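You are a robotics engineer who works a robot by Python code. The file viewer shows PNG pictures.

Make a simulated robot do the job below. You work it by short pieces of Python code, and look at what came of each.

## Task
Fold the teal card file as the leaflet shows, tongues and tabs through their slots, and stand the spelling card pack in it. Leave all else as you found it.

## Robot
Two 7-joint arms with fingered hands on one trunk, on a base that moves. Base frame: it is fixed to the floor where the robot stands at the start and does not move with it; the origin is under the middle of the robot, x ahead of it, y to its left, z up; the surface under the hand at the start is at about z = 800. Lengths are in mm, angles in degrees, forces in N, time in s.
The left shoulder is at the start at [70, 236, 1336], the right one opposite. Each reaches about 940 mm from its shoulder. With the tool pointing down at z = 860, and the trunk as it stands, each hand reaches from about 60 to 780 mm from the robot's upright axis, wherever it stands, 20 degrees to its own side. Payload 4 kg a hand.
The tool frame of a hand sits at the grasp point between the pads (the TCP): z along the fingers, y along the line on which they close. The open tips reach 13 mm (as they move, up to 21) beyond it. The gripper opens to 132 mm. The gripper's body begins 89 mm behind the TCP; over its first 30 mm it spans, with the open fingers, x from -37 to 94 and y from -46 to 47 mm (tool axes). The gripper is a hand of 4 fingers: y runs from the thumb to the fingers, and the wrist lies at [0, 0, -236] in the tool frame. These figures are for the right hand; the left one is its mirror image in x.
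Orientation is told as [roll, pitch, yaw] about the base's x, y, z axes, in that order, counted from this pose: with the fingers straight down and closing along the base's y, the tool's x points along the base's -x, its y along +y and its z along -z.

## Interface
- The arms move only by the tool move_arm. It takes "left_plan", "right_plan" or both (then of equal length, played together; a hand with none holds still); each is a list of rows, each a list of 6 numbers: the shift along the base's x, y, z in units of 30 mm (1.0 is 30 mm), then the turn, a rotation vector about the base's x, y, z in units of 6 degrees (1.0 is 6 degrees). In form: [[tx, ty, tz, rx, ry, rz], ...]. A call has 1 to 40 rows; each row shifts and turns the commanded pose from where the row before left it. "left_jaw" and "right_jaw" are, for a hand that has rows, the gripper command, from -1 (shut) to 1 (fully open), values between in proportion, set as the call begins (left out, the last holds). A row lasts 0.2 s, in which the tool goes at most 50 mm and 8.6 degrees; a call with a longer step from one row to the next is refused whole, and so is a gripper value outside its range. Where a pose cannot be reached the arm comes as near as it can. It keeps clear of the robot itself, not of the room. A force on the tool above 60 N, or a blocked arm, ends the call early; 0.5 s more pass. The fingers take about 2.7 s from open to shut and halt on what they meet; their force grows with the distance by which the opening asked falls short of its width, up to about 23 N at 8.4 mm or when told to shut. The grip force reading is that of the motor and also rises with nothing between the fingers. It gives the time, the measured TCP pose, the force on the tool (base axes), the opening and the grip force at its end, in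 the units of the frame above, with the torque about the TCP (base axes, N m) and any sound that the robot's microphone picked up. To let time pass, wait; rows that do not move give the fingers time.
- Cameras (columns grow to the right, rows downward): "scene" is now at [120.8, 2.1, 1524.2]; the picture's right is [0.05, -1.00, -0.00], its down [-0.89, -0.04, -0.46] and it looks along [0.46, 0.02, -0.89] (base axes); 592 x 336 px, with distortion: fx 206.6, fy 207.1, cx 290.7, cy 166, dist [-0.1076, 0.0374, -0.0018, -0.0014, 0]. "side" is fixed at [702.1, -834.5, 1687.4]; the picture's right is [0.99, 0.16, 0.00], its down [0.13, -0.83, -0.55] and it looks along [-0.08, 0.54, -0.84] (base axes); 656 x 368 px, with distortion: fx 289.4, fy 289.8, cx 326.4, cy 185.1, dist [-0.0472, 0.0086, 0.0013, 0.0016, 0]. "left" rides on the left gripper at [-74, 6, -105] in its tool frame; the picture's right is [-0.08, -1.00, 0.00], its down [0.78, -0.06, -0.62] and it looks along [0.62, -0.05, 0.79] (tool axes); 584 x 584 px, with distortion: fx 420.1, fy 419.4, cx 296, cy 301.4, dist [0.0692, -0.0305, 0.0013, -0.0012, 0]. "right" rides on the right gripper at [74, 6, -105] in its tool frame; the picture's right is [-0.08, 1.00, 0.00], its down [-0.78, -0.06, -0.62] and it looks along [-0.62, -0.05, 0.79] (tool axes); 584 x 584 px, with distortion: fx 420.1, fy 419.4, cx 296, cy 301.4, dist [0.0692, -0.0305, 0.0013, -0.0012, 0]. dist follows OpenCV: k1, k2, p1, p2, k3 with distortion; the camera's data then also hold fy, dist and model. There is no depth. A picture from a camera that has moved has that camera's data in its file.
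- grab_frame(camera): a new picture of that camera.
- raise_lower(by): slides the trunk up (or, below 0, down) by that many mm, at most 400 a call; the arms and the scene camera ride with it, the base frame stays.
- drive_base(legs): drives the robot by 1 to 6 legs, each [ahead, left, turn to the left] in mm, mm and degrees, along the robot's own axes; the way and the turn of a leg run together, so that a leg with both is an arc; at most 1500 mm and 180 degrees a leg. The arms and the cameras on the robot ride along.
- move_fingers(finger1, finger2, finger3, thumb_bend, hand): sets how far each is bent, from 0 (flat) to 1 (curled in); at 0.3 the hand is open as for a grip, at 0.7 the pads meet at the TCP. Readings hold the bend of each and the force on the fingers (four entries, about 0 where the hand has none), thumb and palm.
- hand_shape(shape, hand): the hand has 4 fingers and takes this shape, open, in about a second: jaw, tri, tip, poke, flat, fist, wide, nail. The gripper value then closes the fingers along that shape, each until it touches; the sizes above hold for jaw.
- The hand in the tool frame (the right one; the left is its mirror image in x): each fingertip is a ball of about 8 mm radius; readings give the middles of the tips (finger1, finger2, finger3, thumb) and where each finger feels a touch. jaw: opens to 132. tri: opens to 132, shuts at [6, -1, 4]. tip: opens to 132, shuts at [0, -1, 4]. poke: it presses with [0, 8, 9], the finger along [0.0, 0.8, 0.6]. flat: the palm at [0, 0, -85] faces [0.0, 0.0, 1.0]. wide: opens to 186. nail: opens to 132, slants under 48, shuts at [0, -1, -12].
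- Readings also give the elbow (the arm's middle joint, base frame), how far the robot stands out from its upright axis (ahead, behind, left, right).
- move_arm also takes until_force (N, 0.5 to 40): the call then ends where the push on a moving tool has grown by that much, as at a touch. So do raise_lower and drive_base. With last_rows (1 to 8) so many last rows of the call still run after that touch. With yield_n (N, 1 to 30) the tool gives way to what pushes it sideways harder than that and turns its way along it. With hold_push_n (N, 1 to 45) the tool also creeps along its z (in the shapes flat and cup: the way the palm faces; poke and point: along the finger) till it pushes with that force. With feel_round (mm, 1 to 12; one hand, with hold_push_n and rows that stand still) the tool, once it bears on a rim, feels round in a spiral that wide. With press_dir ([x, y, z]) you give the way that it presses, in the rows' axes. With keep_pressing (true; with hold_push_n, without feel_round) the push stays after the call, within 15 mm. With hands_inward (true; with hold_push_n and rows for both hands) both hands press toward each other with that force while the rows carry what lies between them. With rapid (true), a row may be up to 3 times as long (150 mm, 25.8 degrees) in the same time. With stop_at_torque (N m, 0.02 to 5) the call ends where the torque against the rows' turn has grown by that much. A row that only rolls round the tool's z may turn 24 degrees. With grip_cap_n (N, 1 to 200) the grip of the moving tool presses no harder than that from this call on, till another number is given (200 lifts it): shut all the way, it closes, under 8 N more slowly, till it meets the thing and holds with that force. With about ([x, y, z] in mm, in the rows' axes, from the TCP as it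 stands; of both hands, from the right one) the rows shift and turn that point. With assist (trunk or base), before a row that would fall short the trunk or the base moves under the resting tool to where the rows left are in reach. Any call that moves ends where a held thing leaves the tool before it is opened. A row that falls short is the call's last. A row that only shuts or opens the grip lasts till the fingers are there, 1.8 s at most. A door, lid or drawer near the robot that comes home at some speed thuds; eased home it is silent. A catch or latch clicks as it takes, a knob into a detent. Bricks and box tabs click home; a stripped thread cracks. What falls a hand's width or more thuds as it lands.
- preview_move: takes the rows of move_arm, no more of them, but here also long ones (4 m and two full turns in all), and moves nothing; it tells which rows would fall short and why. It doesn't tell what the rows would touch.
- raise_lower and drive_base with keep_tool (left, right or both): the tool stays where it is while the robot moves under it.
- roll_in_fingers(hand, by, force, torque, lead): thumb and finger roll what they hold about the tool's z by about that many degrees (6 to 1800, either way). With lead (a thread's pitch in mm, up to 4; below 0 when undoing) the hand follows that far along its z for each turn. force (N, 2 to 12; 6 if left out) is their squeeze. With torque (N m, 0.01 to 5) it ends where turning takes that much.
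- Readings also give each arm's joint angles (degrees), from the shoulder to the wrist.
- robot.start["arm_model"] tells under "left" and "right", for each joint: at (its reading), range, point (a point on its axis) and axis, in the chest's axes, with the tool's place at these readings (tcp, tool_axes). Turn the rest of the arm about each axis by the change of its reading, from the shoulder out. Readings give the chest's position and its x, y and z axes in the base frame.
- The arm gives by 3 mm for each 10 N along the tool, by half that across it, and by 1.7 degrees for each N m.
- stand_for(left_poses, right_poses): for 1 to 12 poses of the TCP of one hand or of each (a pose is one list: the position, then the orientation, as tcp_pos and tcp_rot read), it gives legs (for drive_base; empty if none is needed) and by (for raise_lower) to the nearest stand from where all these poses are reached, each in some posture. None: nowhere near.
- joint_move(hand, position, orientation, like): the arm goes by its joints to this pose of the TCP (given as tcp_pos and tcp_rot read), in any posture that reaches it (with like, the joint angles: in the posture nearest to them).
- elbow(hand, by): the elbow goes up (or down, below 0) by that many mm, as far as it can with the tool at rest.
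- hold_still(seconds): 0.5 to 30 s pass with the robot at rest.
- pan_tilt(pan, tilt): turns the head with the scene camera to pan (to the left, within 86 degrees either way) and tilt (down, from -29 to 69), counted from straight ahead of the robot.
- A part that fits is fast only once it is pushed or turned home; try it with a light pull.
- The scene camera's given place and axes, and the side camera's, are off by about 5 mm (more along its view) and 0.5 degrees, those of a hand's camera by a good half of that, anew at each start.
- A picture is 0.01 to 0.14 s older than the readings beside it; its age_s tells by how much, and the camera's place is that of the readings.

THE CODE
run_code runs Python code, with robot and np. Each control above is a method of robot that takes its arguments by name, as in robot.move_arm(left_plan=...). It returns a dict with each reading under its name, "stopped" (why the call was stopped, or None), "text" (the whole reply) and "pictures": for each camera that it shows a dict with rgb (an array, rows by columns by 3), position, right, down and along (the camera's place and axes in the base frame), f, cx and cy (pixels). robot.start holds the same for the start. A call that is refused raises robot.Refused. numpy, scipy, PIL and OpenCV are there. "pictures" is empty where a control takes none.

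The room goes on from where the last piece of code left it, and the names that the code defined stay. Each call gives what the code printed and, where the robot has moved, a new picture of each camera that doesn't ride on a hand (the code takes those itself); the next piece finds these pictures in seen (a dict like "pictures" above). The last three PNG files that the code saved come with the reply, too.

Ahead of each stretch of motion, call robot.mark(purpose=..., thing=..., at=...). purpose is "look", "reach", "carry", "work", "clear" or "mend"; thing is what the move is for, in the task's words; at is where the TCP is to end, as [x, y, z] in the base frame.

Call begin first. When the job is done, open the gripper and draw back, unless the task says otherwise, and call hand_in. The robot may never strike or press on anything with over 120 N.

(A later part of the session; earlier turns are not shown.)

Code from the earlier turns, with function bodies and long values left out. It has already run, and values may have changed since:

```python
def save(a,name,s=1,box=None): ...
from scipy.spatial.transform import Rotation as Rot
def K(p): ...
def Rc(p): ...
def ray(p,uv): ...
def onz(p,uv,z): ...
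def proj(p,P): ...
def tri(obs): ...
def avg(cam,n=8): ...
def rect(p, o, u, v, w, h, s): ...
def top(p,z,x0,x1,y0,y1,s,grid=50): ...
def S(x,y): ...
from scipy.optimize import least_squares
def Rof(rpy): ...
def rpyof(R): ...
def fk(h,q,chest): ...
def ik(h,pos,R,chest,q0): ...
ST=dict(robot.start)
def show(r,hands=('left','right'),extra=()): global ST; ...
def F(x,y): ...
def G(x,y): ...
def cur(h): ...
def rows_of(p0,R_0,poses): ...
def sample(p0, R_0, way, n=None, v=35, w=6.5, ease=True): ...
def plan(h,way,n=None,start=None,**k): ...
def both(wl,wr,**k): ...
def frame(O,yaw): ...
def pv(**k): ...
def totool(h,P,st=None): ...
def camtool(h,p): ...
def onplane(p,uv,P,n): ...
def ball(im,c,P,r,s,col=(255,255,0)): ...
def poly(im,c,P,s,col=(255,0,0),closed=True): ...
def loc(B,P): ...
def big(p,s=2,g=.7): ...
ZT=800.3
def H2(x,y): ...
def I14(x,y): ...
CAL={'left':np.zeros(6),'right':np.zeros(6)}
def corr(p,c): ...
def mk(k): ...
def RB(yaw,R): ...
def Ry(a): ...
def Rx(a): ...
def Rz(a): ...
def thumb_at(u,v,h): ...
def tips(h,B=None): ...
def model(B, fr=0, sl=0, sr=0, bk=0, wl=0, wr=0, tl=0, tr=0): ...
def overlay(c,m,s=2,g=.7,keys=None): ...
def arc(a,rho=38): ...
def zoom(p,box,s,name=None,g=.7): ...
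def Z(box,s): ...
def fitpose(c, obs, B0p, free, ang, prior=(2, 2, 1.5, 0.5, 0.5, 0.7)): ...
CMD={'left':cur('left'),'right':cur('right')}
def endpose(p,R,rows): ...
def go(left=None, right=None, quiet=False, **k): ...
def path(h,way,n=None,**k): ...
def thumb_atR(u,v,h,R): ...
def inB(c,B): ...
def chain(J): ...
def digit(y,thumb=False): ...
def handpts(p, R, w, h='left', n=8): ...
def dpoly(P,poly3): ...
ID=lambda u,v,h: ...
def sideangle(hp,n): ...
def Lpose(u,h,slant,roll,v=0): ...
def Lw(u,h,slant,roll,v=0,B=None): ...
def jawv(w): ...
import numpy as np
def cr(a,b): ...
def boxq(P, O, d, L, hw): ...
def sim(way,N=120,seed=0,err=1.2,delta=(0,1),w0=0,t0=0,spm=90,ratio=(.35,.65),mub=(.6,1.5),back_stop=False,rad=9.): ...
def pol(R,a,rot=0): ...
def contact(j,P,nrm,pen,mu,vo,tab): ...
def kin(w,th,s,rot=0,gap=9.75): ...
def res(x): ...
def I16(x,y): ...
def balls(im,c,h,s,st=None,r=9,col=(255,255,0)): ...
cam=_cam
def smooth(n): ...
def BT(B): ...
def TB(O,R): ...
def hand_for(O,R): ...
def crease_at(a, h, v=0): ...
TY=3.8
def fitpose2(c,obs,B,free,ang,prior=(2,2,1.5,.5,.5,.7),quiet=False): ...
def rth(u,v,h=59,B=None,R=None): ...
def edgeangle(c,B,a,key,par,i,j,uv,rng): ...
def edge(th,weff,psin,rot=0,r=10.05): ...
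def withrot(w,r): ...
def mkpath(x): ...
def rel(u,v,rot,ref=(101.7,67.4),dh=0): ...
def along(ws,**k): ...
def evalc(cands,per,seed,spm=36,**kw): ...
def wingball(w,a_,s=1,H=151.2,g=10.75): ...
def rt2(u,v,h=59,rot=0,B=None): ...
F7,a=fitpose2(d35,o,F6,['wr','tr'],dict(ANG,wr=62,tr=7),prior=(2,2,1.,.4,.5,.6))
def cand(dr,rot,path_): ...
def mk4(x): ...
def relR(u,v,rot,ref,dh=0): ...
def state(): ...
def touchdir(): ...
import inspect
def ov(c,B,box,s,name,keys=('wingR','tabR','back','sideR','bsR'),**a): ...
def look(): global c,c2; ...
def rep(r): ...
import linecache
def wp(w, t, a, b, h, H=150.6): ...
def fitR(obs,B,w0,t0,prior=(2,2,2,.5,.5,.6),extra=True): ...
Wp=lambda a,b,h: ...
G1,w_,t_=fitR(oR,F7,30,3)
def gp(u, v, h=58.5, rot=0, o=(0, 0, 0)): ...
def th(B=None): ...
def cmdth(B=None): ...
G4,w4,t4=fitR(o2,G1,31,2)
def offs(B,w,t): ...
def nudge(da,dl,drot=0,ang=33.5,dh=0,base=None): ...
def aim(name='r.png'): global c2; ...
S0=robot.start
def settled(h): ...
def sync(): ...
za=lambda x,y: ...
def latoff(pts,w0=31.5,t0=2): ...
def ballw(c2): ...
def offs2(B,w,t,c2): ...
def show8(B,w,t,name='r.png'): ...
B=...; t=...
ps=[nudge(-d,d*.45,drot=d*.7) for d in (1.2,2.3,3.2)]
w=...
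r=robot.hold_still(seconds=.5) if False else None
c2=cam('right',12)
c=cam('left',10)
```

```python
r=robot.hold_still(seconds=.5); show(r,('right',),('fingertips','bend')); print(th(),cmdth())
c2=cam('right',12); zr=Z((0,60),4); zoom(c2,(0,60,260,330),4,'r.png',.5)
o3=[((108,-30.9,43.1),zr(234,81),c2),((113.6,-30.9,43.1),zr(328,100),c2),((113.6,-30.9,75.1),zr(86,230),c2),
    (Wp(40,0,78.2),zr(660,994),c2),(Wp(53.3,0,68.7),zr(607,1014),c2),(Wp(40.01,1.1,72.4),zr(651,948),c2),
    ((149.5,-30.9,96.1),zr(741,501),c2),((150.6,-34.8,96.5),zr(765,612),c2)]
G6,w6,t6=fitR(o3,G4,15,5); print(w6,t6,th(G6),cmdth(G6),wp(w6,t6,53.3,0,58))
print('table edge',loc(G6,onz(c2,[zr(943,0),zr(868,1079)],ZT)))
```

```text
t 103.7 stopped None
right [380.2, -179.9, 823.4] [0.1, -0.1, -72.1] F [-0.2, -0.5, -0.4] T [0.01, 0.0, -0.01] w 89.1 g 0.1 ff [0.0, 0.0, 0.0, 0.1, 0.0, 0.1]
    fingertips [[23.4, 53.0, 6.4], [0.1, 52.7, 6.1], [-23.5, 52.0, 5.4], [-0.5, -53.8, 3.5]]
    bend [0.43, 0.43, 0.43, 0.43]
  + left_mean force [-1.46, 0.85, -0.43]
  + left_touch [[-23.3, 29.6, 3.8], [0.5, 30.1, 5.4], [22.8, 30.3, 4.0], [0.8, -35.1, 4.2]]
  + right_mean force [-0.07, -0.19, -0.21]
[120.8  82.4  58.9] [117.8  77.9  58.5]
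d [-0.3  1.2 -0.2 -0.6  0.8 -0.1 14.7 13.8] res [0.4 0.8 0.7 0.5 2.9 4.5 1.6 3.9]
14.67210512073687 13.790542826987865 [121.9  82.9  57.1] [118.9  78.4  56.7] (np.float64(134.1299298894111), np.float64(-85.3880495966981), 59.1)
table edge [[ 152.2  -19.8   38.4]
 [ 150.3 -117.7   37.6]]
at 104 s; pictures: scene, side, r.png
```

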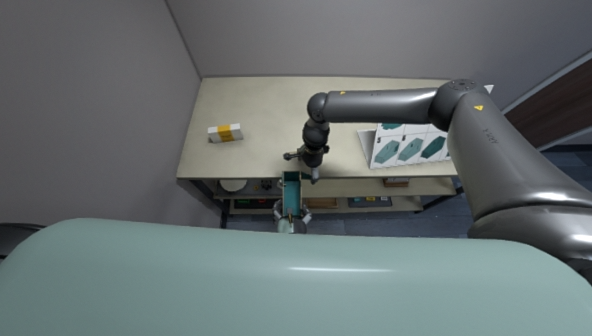

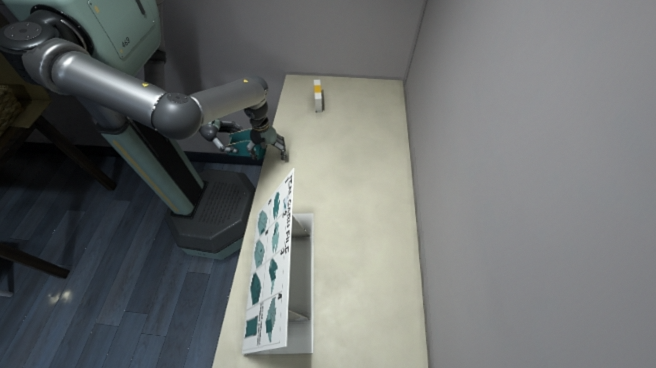

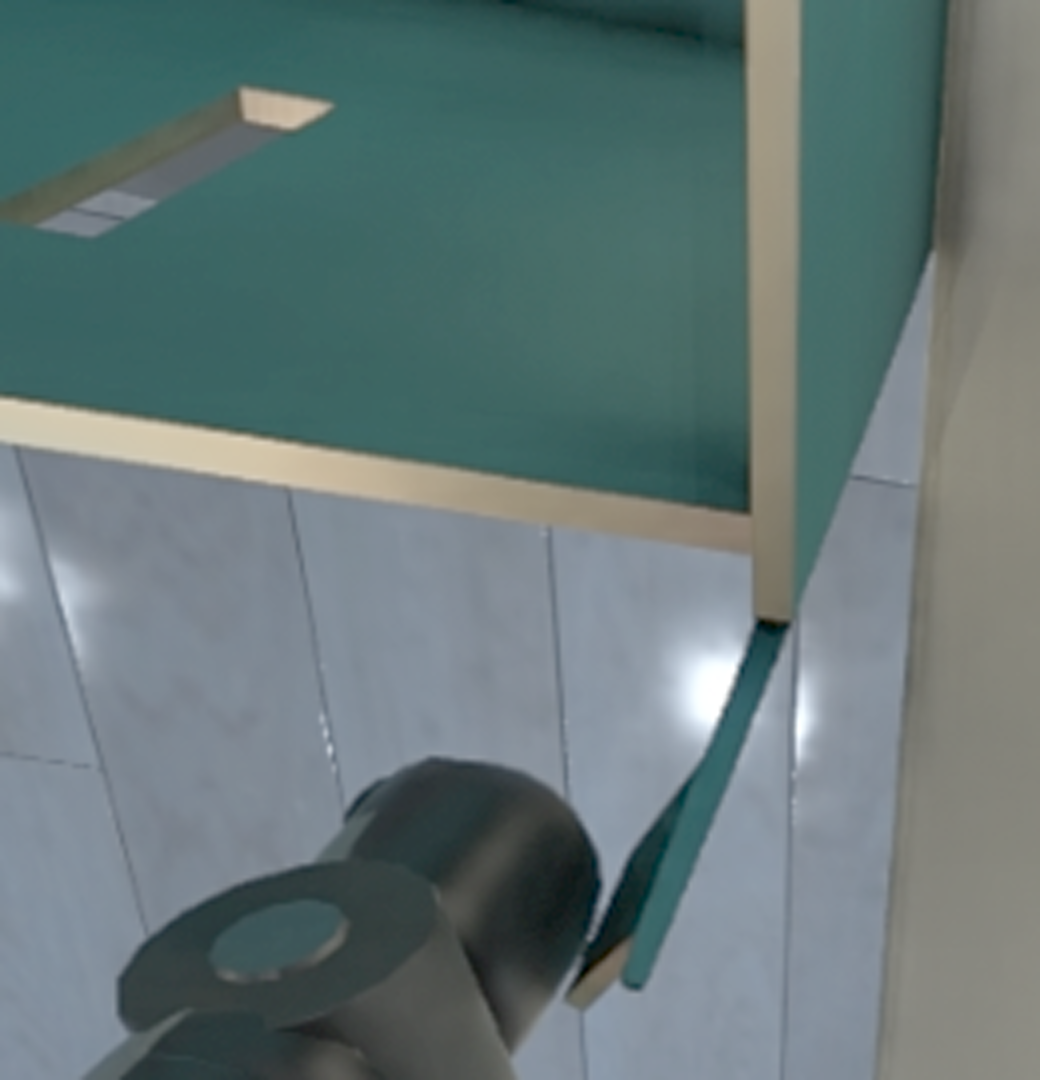

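```python
o3=[((108,-30.9,43.1),zr(240,87),c2),((113.6,-30.9,43.1),zr(335,105),c2),((113.6,-30.9,75.1),zr(95,237),c2),
    (Wp(40,0,78.2),zr(632,986),c2),(Wp(53.3,0,68.7),zr(575,1004),c2),(Wp(40.01,1.1,72.4),zr(631,936),c2),(Wp(53.3,1.1,47.9),zr(629,860),c2),
    ((149.5,-30.9,96.1),zr(750,513),c2),((150.6,-34.8,96.5),zr(773,621),c2)]
G6,w6,t6=fitR(o3,G4,18,12); print(w6,t6,th(G6),offs2(G6,w6,t6,c2),wp(w6,t6,53.3,0,58))
print('ball px now',zr(600,880)[0]-zr(0,0)[0], 'was',700/8+500/8)
for nm,B in (('G1',G1),('G4',G4),('G6',G6),('F7',F7)):
    O,R=BT(B); print(nm,B(150.6,-75,60),np.degrees(Rot.from_matrix(R).as_euler('xyz')))
```

```text
d [-0.1  0.8 -0.3 -0.8  0.8 -0.4 17.6 12.1] res [0.5 0.5 0.5 1.3 4.  1.8 1.1 0.8 4.1]
17.60812901934583 12.074621898282215 [121.9  82.6  57. ] [  2.4  10.7  57.  121.4  81.5] (np.float64(131.91367303098534), np.float64(-84.68069277996952), 59.1)
ball px now 150.0 was 150.0
G1 [ 358.2 -187.   820.8] [-0.2  0.2  4.8]
G4 [ 357.5 -187.7  822.6] [ 0.2 -0.1  5. ]
G6 [ 357.2 -187.1  822.4] [-0.6  0.7  4.5]
F7 [ 357.1 -186.7  821.2] [ 0.  -0.6  4.3]
at 104 s; pictures: none, as the robot has not moved
```

```python
GB=G6; CMD['right']=(np.array([380.1,-179.6,824.2]),CMD['right'][1])
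print(cmdth(), np.degrees(Rot.from_matrix(CMD['right'][1]@Rof([0,0,0]).T).as_euler('xyz')))
RA=Rof([0,0,-98.0])
PA=GB(140,-61,58)-RA@np.array([0,-10,3.]); PA[2]=824.2; print(PA)
ps=path('right',[(PA,RA)],n=7); ps+=[(PA,RA),(PA-[0,0,1.5],RA),(PA-[0,0,3.5],RA)]
print(pv(right_plan=rows_of(*CMD['right'],ps)))
robot.mark(purpose='mend',thing='teal card file right tab',at=[float(x) for x in ps[-1][0]])
r=go(right=ps,right_jaw=jawv(8),quiet=True); rep(r); print(ST['right_tcp_pos'],ST['right_bend'],ST['right_fingertips']); print(tips('right',GB))
c2=cam('right',12); save(big(c2,2,.55),'R.png'); c=cam('left',10); zoom(c,(384,0,584,200),5,'l.png',.5)
```

```text
[121.5  81.1  57.5] [  0.    0.  -72.4]
[ 355.4 -175.4  824.2]
['every row is in reach']
t 106.2 stopped None
  + left_touch [[-23.0, 30.3, 4.9], [-0.2, 29.4, 5.8], [23.4, 29.4, 4.6], [-0.3, -35.2, 3.7]]
  + right joints allow a turn about the tool's z of [0.0, -360.0]
None [135.1  57.7  -0.5] None [0.0, 0.0, 0.0, 0.0, 0.2, 0.0] [0.4, -0.3, 0.9] [-1.4, -0.4, -1.3] [71.7, 18.2, -103.0, 93.6, -72.1, -18.7, 172.4] None
[354.2, -175.4, 820.7] [0.71, 0.71, 0.71, 0.66] [[24.0, 6.1, 4.9], [-0.1, 5.7, 3.7], [-22.5, 6.0, 5.0], [0.3, -13.8, 1.6]]
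[[159.7 -40.9  53.9]
 [154.2 -64.4  54.8]
 [149.7 -86.3  53.2]
 [135.2 -59.9  56.6]]
at 106 s; pictures: scene, side, R.png, l.png
```

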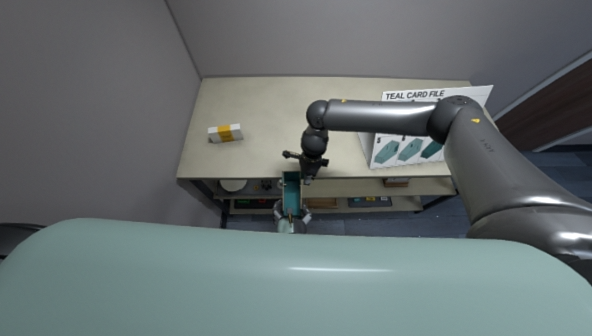

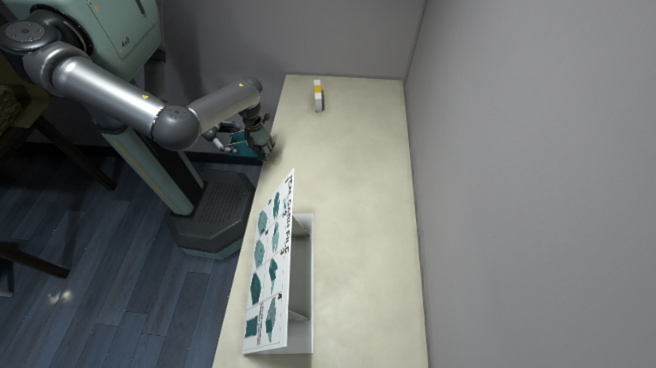

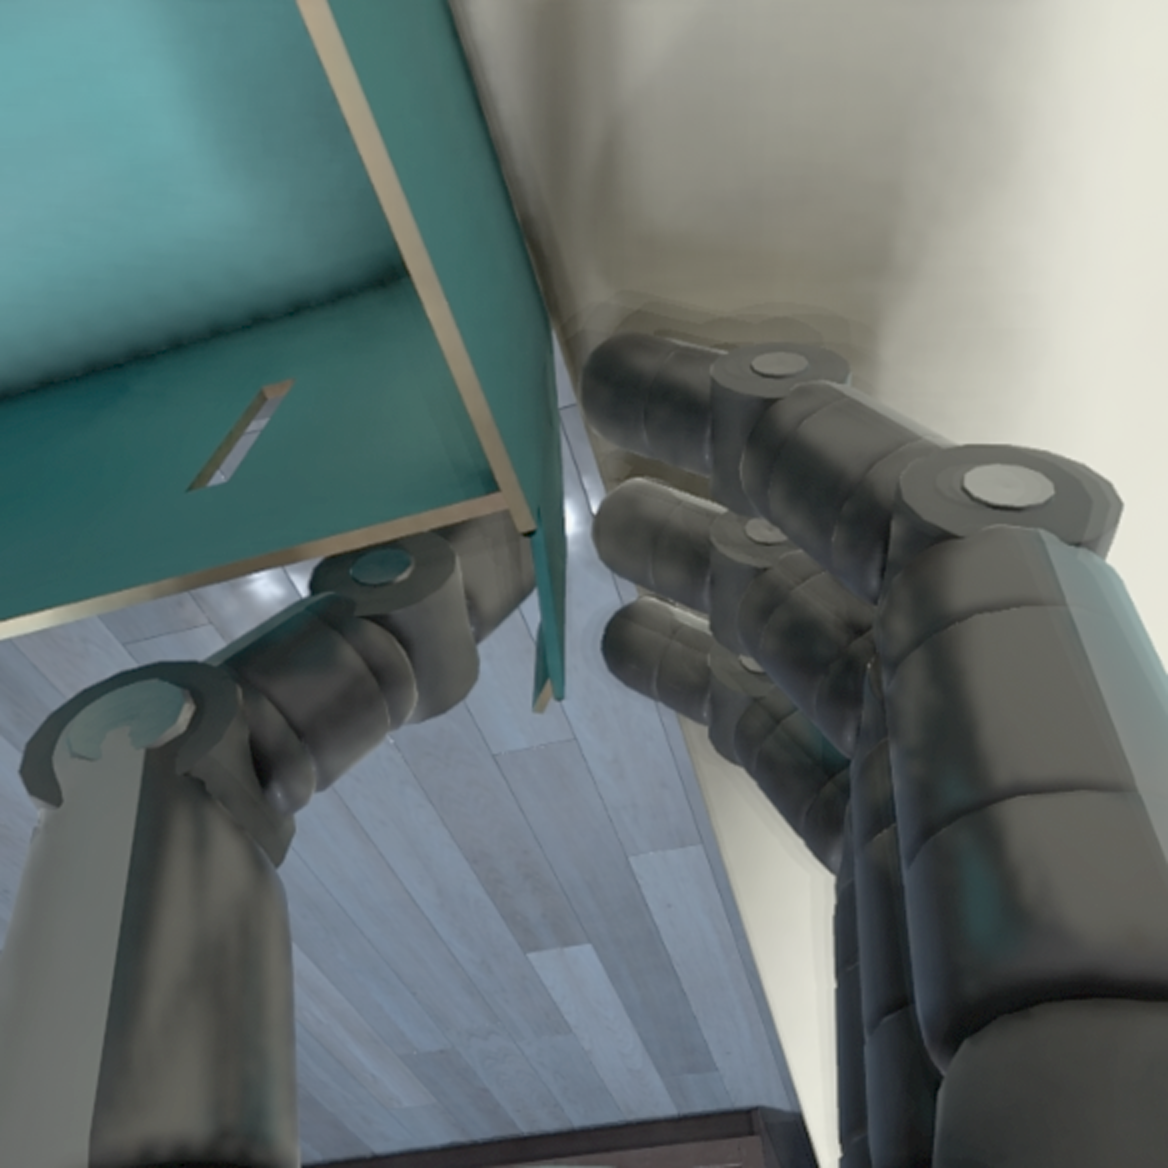

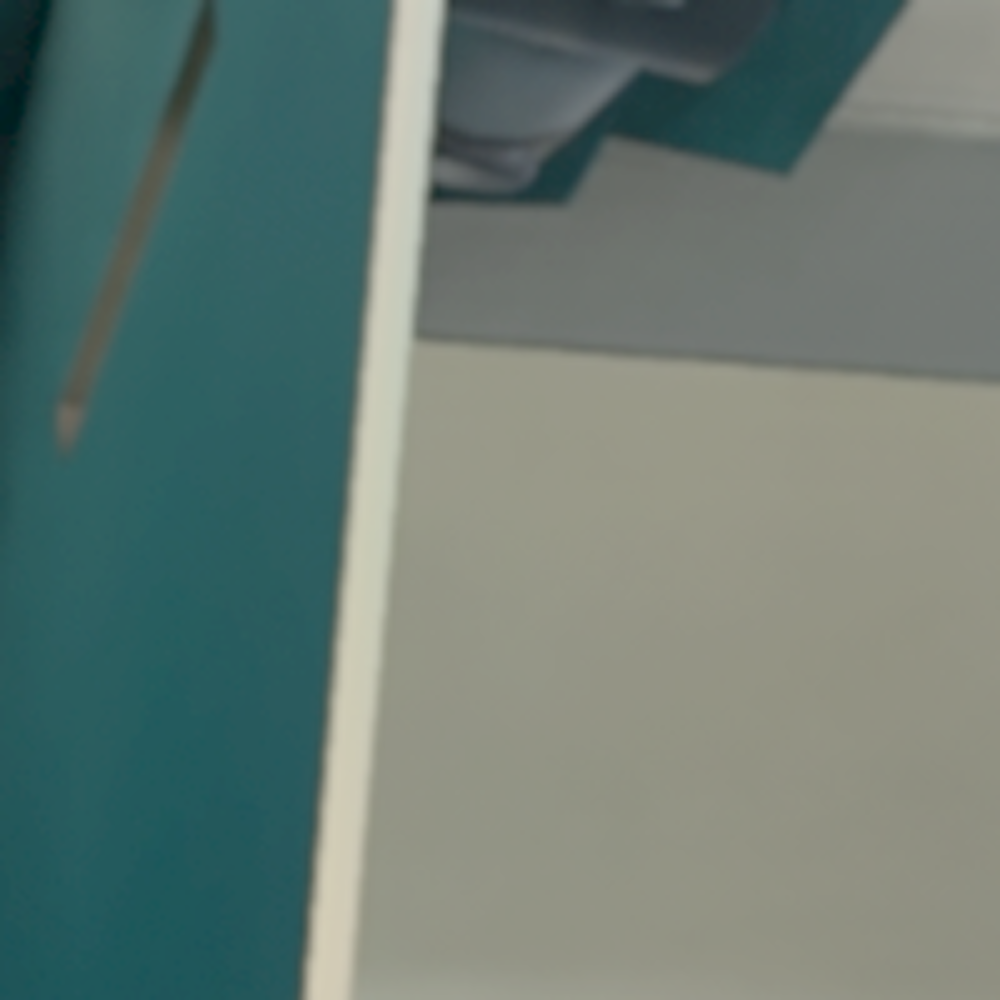

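```python
zoom(c2,(200,220,400,380),6,'r.png',.5); zr=Z((200,220),6)
o4=[((108,-30.9,43.1),H2(264,388),c2),((113.6,-30.9,43.1),H2(296,379),c2),((113.6,-30.9,75.1),H2(224,484),c2),((108,-30.9,75.1),H2(186,491),c2),
    (Wp(40,0,78.2),H2(558,698),c2),(Wp(53.3,0,68.7),H2(538,711),c2),(Wp(53.3,1.1,47.9),H2(541,621),c2),
    ((149.5,-30.9,96.1),H2(500,492),c2),((150.6,-34.8,96.5),H2(528,533),c2)]
G7,w7,t7=fitR(o4,G6,16,12); print(w7,t7)
def wab(P,w):
    P=np.atleast_2d(P); r=np.radians(w); d=np.array([-np.sin(r),-np.cos(r)]); n=np.array([d[1],-d[0]]); q=P[:,:2]-[150.6,-35]; return np.c_[q@d,q@n,P[:,2]]
print(wab(tips('right',G7),w7)); sync(); print(wab(tips('right',G7),w7)); print(tips('right',G7))
im=big(c2,4,.5); balls(im,c2,'right',4,r=8); save(im[600:1600,700:1700],'R.png')
```

```text
d [ 0.9 -0.1 -2.4  0.8  0.3  0.9 14.6 18.5] res [1.5 2.1 2.4 2.4 0.3 1.4 4.7 0.7 3.8]
14.598109419921432 18.520942357042316
[[  4.   -9.7  56.4]
 [ 28.1  -9.9  57.5]
 [ 50.5 -10.8  56.2]
 [ 28.2   9.6  59.2]]
[[  5.   -9.5  56.7]
 [ 29.1  -9.6  57.9]
 [ 51.5 -10.4  56.5]
 [ 29.1  10.   59.6]]
[[158.5 -42.2  56.7]
 [152.5 -65.6  57.9]
 [147.7 -87.4  56.5]
 [133.6 -60.7  59.6]]
at 106 s; pictures: r.png, R.png
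```

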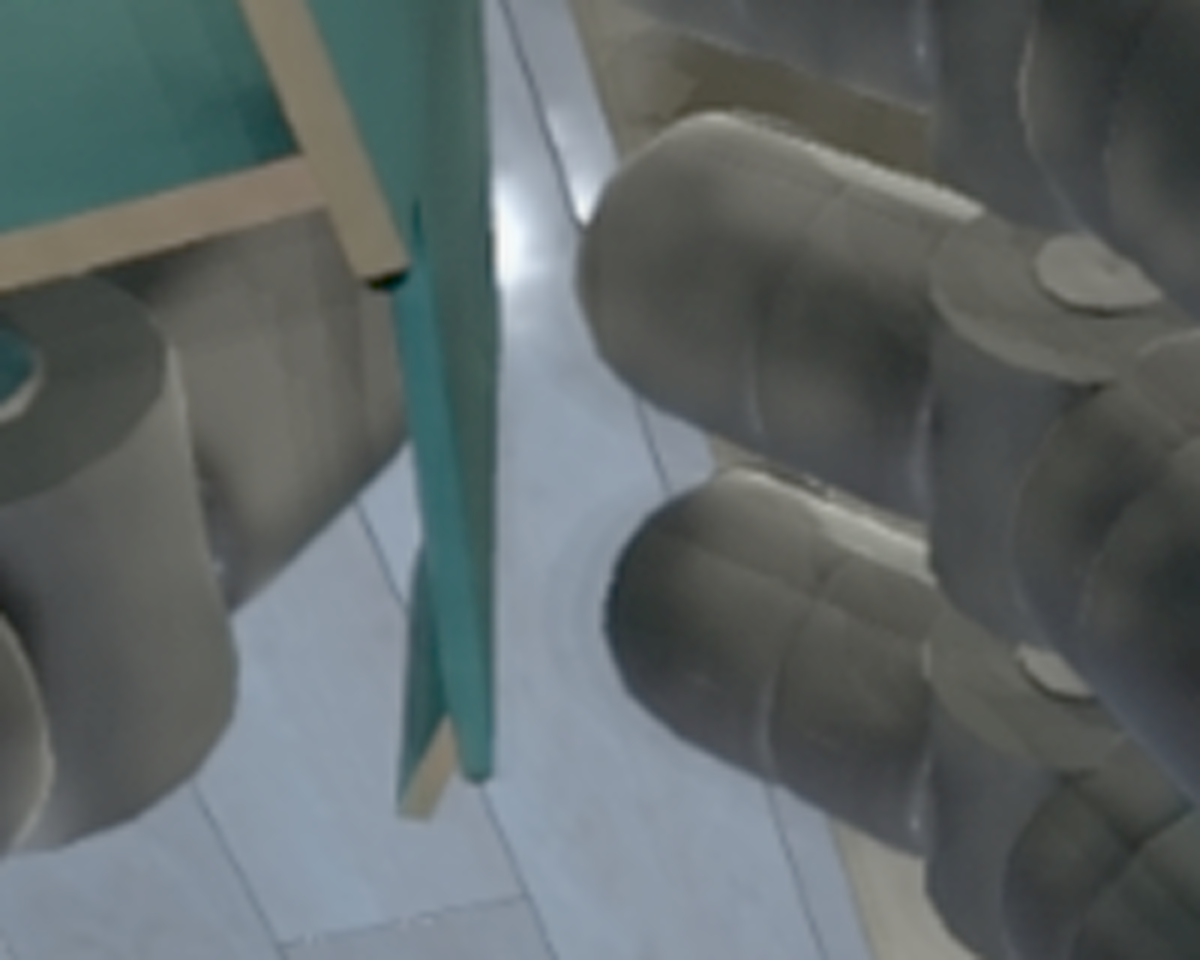

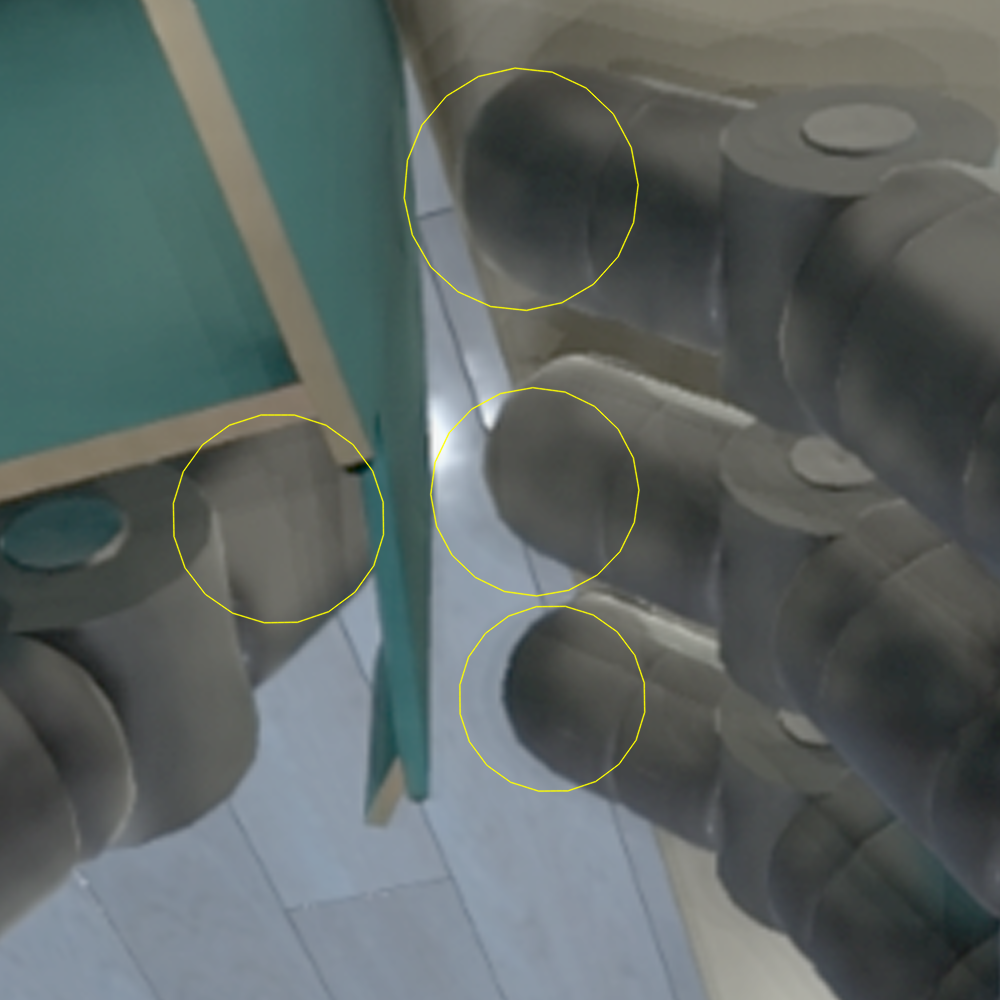

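```python
robot.mark(purpose='work',thing='teal card file right tab',at=[float(x) for x in CMD['right'][0]])
r=robot.move_fingers(hand='right',finger3=.8,thumb_bend=.7); show(r,('right',),('fingertips','bend'))
print(wab(tips('right',G7),8))
c2=cam('right',12); zoom(c2,(180,220,400,400),5,'r.png',.5); c=cam('left',10); zoom(c,(384,0,584,200),5,'l.png',.5)
```

```text
t 107.8 stopped None
right [354.4, -175.5, 821.2] [0.2, 0.1, -97.8] F [-1.5, -0.7, 0.7] T [-0.02, 0.0, 0.04] w 17.2 g 0.5 ff [0.0, 0.0, 1.3, 0.1, 0.0, 0.0]
    fingertips [[22.9, 11.6, 5.7], [-0.9, 12.2, 5.1], [-23.1, -10.8, -9.9], [-0.3, -10.8, 2.8]]
    bend [0.68, 0.68, 0.81, 0.68]
  + left_mean force [-1.24, 0.11, -0.37]
  + left_touch [[-22.6, 29.5, 4.2], [-0.1, 30.1, 5.0], [23.4, 30.2, 5.0], [0.0, -35.0, 4.0]]
  + right_mean force [-1.41, -0.46, 0.41]
  + right_touch [None, None, [-16.4, -8.6, -5.4], None]
[[  6.8 -14.8  56.2]
 [ 30.6 -13.2  56.8]
 [ 50.6  12.   71.2]
 [ 27.9   9.7  58.6]]
at 110 s; pictures: scene, side, r.png, l.png
```

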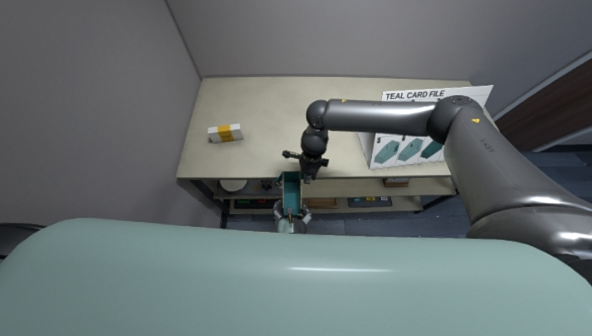

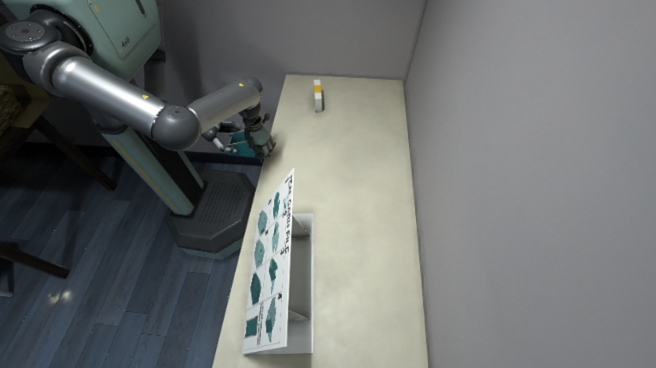

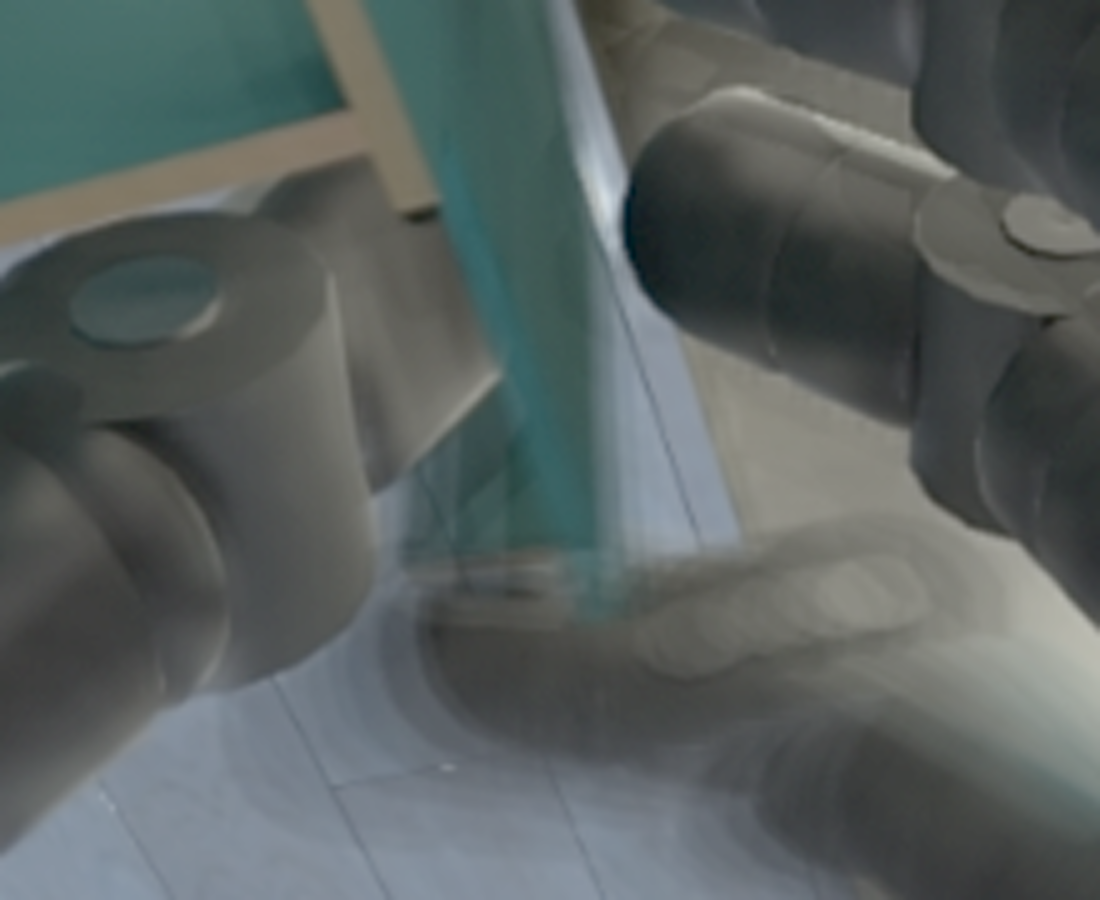

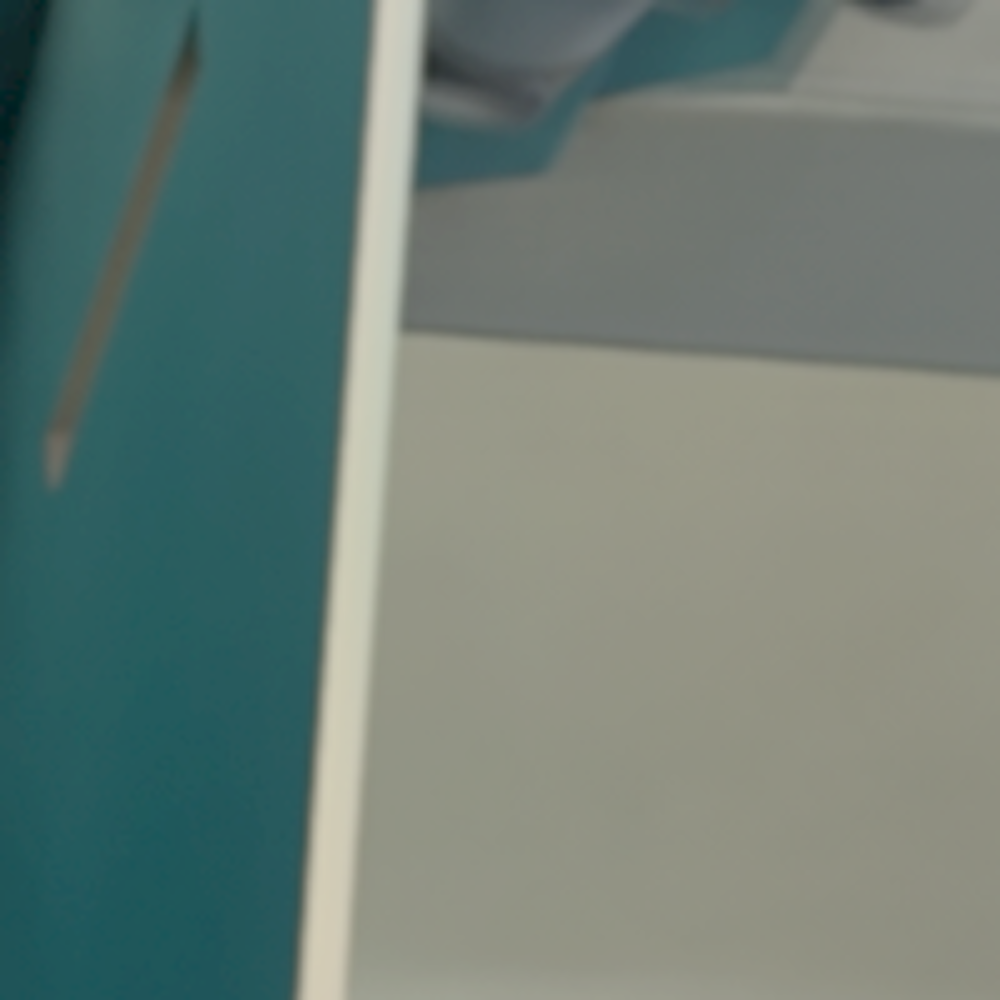

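```python
fr=[corr(robot.grab_frame(camera='right')['pictures']['right'],CAL['right']) for i in range(2)]
save(np.hstack([zoom(f,(180,220,400,400),3,None,.5) for f in fr]),'r.png')
c=cam('left',2); save(big(c,2,.6),'l.png')
```

```text
at 110 s; pictures: r.png, l.png
```

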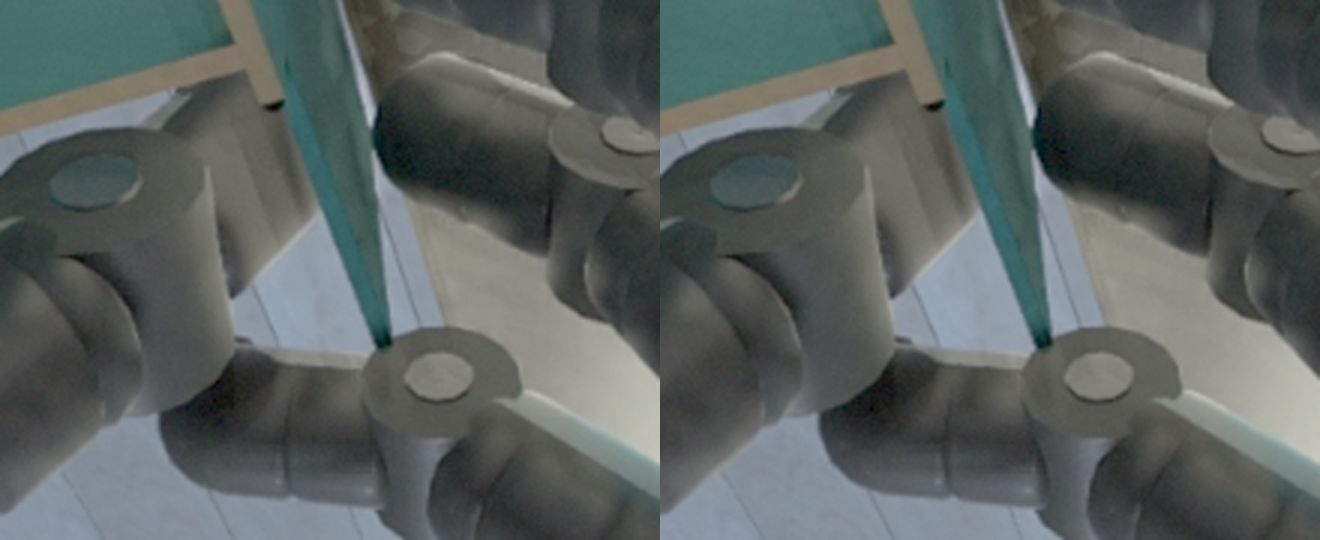

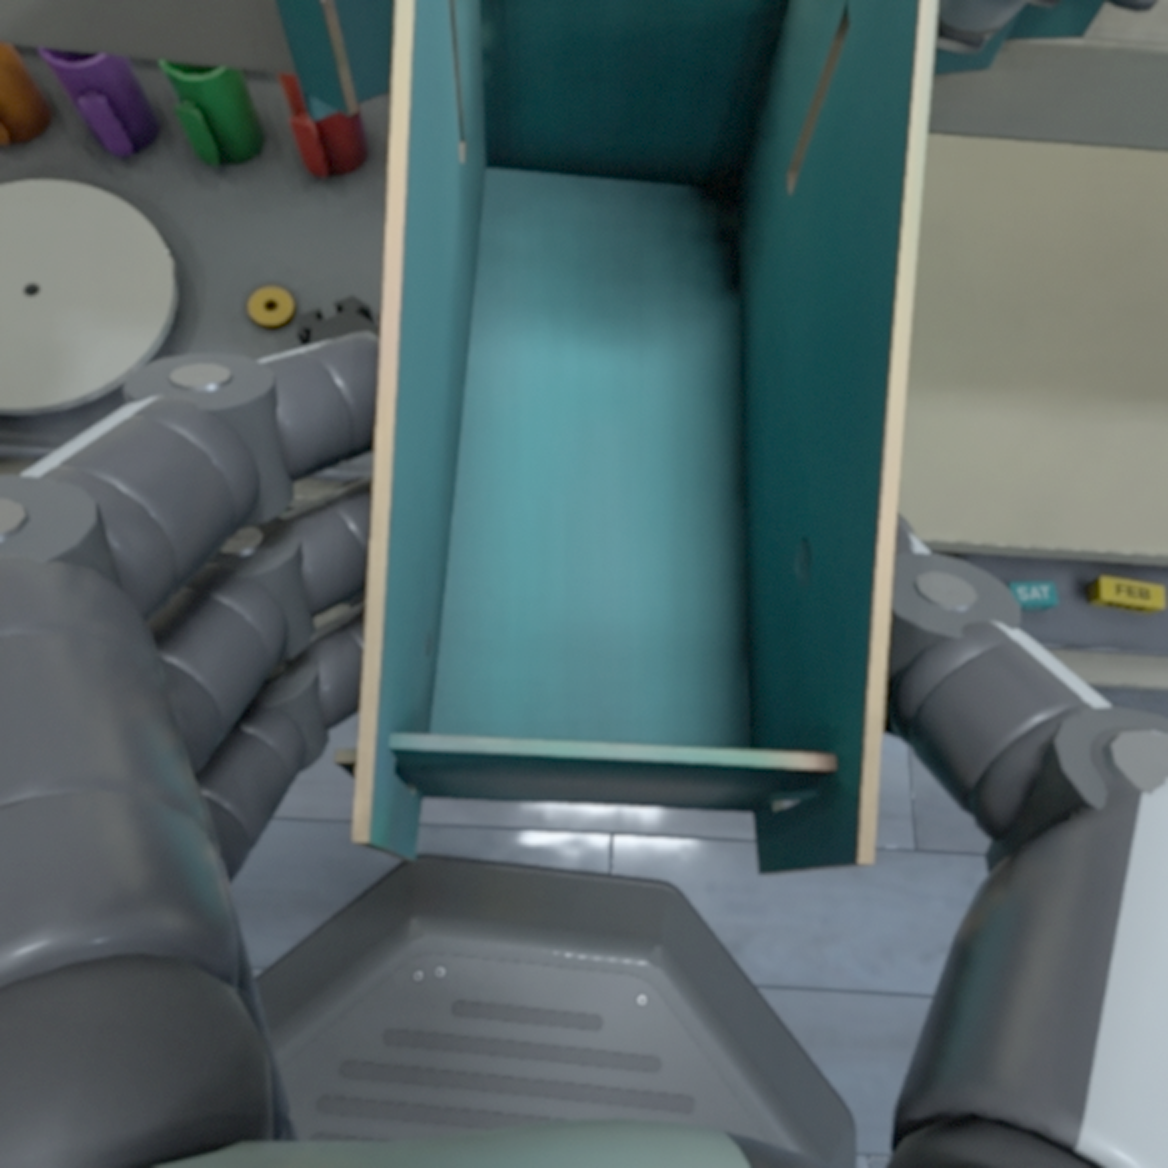

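```python
c2=cam('right',8); save(big(c2,2,.55),'R.png')
s=avg('scene',12); zoom(s,(255,145,335,235),10,'s.png',.7)
sd=avg('side',12); zoom(sd,(200,105,300,185),10,'sd.png',.6)
```

```text
at 110 s; pictures: R.png, s.png, sd.png
```

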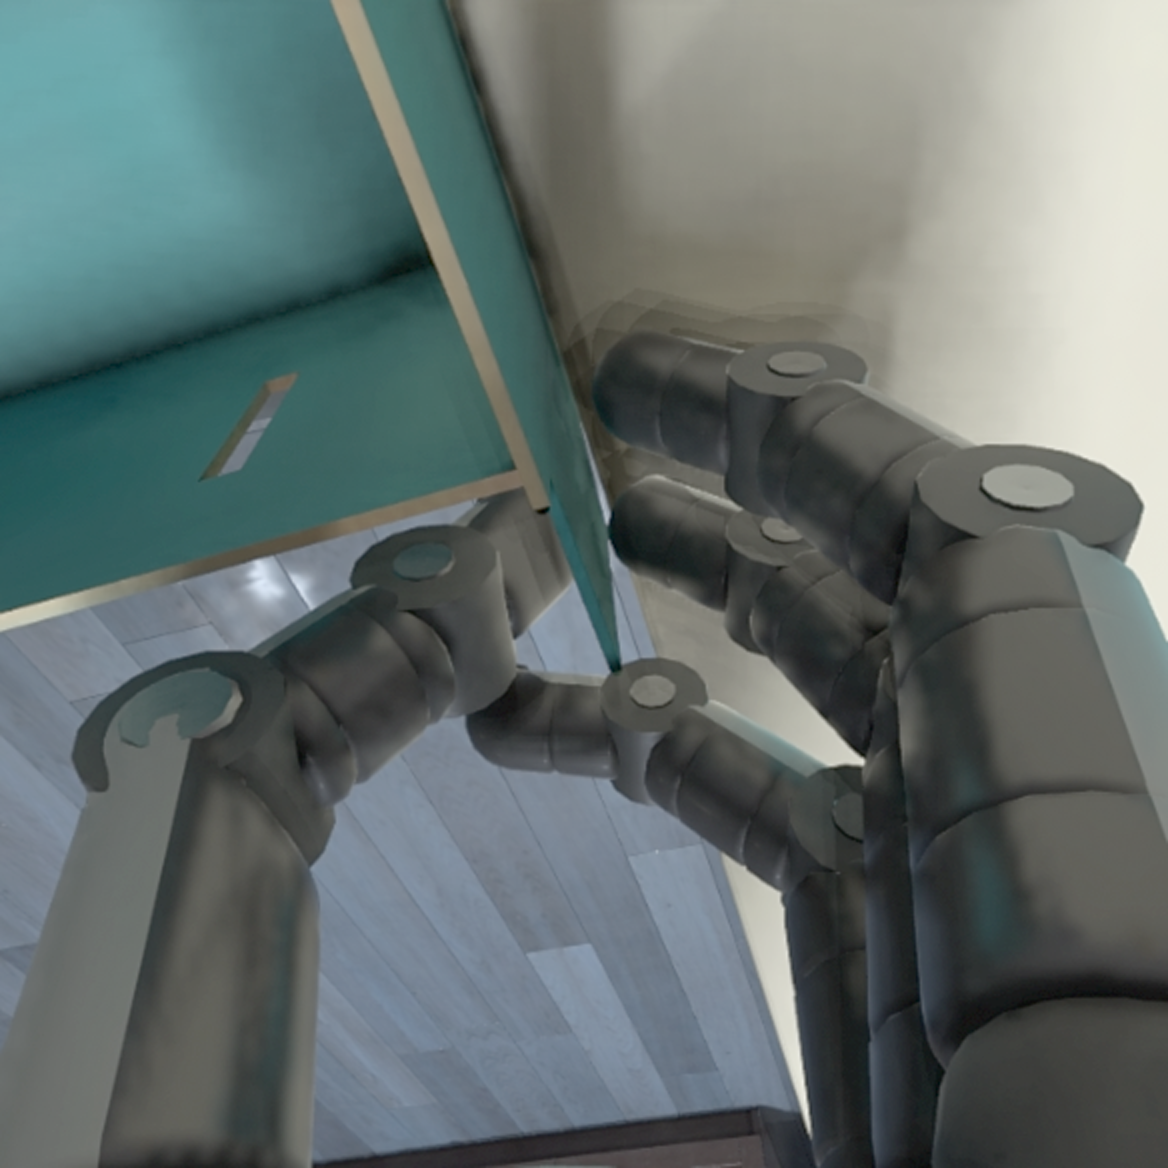

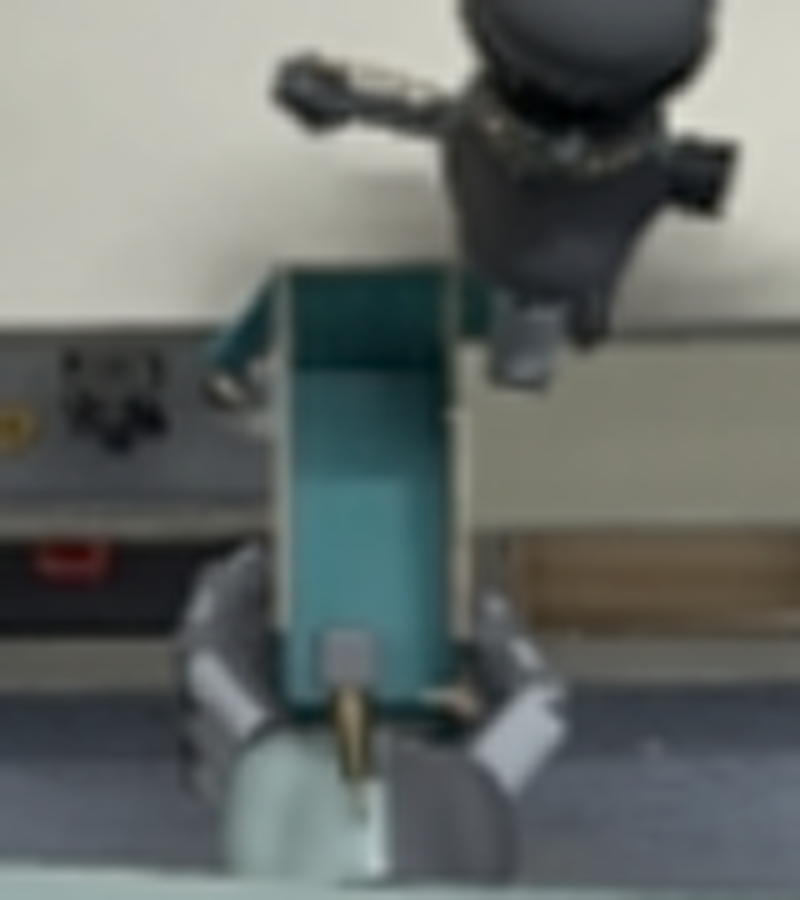

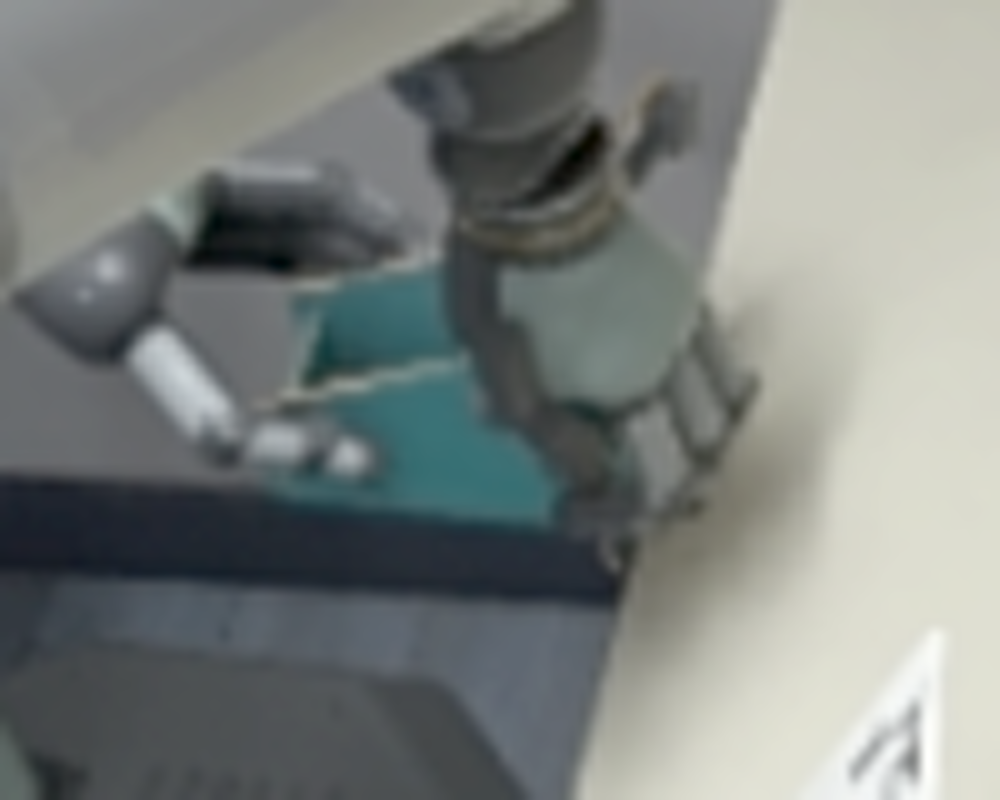

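```python
def fitP(obs,B,prior=(4,4,6,2,5,2),piv=(35,0,44)):
    O0,R00=BT(B); piv=np.array(piv,float)
    def mkB(x):
        Rm=R00@Rz(x[5])@Ry(x[4])@Rx(x[3]); return TB(O0+R00@(piv+x[:3])-Rm@piv,Rm)
    def f(x):
        Bx=mkB(x); return np.r_[np.ravel([proj(cc,Bx(*P))[0]-uv for P,uv,cc in obs])/.7,x/np.array(prior)]
    s=least_squares(f,np.zeros(6),loss='soft_l1'); print('d',s.x,'res',np.round(np.hypot(*(s.fun[:-6].reshape(-1,2).T))*.7,1)); return mkB(s.x)
PT=[(-12.6,32,57.1),(-12.6,-32,57.1),(149.5,30.9,2.2),(108,-30.9,43.1),(0,30.4,51.6),(0,-30.4,51.6),(-12.6,30.9,5.1),(-12.6,-30.9,5.1)]
old=[(364,848),(861,869),(486,147),(797,183),(392,746),(832,767),(416,850),(757,864)]
new=[(361,843),(866,864),(486,168),(792,194),(392,742),(835,762),(414,858),(761,872)]
Bo=fitP([(P,H2(*uv),c) for P,uv in zip(PT,old)],G6); Bn=fitP([(P,H2(*uv),c) for P,uv in zip(PT,new)],G6)
Oo,Ro=BT(Bo);On,Rn=BT(Bn); print('rel rot',np.degrees(Rot.from_matrix(Ro.T@Rn).as_rotvec()),'rear',loc(Bo,Bn(150.6,0,40)),'grip',loc(Bo,Bn(35,0,44)))
o5=[((108,-30.9,43.1),H2(266,381),c2),((113.6,-30.9,43.1),H2(298,373),c2),((113.6,-30.9,75.1),H2(237,471),c2),((108,-30.9,75.1),H2(199,480),c2),
    ((149.5,-30.9,96.1),H2(517,470),c2),((150.6,-34.8,96.5),H2(541,509),c2),((149.5,-30.9,2.2),H2(433,264),c2),(Wp(40,0,78.2),H2(616,668),c2)]
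Od,Rd=BT(G7); Gp=TB(Od+Rd@(Ro.T@(On-Oo)),Rd@Ro.T@Rn)
G8,w8,t8=fitR(o5,Gp,3,80); print(w8); print(G8(150.6,-35,60),G7(150.6,-35,60),np.degrees(Rot.from_matrix(BT(G8)[1]).as_euler('xyz')))
```

```text
d [ 0.3 -2.9 -2.1  1.5 -0.8 -0.3] res [2.1 1.9 0.1 0.2 1.8 2.2 1.7 2.5]
d [ 0.4 -2.9 -2.3  1.3  1.3 -0.1] res [1.3 2.1 0.2 0.4 2.1 2.6 2.4 2.7]
rel rot [-0.2  2.2  0.1] rear [150.4   0.2  35.5] grip [35.1 -0.  43.8]
d [-2.9 -1.7 -2.6 -0.5  1.3 -2.5 -0.1 80. ] res [ 3.   1.9  2.7  0.6  0.8  3.4 42.1  0.7]
-0.05944804470997715
[ 353.  -149.5  812.2] [ 354.6 -146.9  819.6] [-0.6  4.4  3. ]
at 110 s; pictures: none, as the robot has not moved
```

```python
Ve=Rz(TY)[:,1]; Ue=Rz(TY)[:,0]
p,R=CMD['right']; print(p,cur('right')[0],CMD['left'][0],cur('left')[0])
ps1=[(p-Ve*3.5+[0,0,1],R),(p-Ve*7+[0,0,2.5],R)]
pL,RL=CMD['left']; gripc=G6(35,0,44); Rp=Rot.from_rotvec(-Ve*np.radians(2.2)).as_matrix()
pL2=gripc+Rp@(pL-gripc); RL2=Rp@RL
psL=[(pL-Ue*.7,RL)]+sample(pL-Ue*.7,RL,[(pL2-Ue*1.0,RL2)],n=5)+[(pL2-Ue*.5,RL2),(pL2,RL2)]
Rbase=R.copy(); GB=G6; TT=np.array([.3,-53.8,3.9])
def gpz(u,v,z=824.3,rot=0):
    P,Rr=gp(u,v,rot=rot); P[2]=z; return P,Rr
q=ps1[-1][0]
ps2=[(q+[0,0,1],R),(q+[0,0,1.2]-Ve*1,R),(q+[0,0,1.2]-Ve*3+Ue*1,R),(q+[0,0,1.2]-Ve*6+Ue*2,R)]
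ps2+=sample(*ps2[-1],[gpz(104,78),gpz(114,95)],n=6,ease=False)
print(np.array([loc(G6,x[0]) for x in ps2]))
print(pv(right_plan=rows_of(*CMD['right'],ps1+ps2)),pv(left_plan=rows_of(*CMD['left'],psL)))
```

```text
[ 355.4 -175.4  820.7] [ 354.4 -175.5  821.2] [ 232.8 -119.2  804.3] [ 233.  -119.1  803.8]
[[ 149.6  -70.2   61.9]
 [ 149.6  -71.2   62. ]
 [ 150.6  -73.2   62. ]
 [ 151.5  -76.2   62. ]
 [ 153.2  -81.8   61.9]
 [ 155.2  -87.1   61.9]
 [ 157.5  -92.3   61.8]
 [ 160.1  -97.4   61.8]
 [ 163.1 -102.3   61.8]
 [ 166.4 -107.    61.8]]
['every row is in reach'] ['every row is in reach']
at 110 s; pictures: scene, side
```

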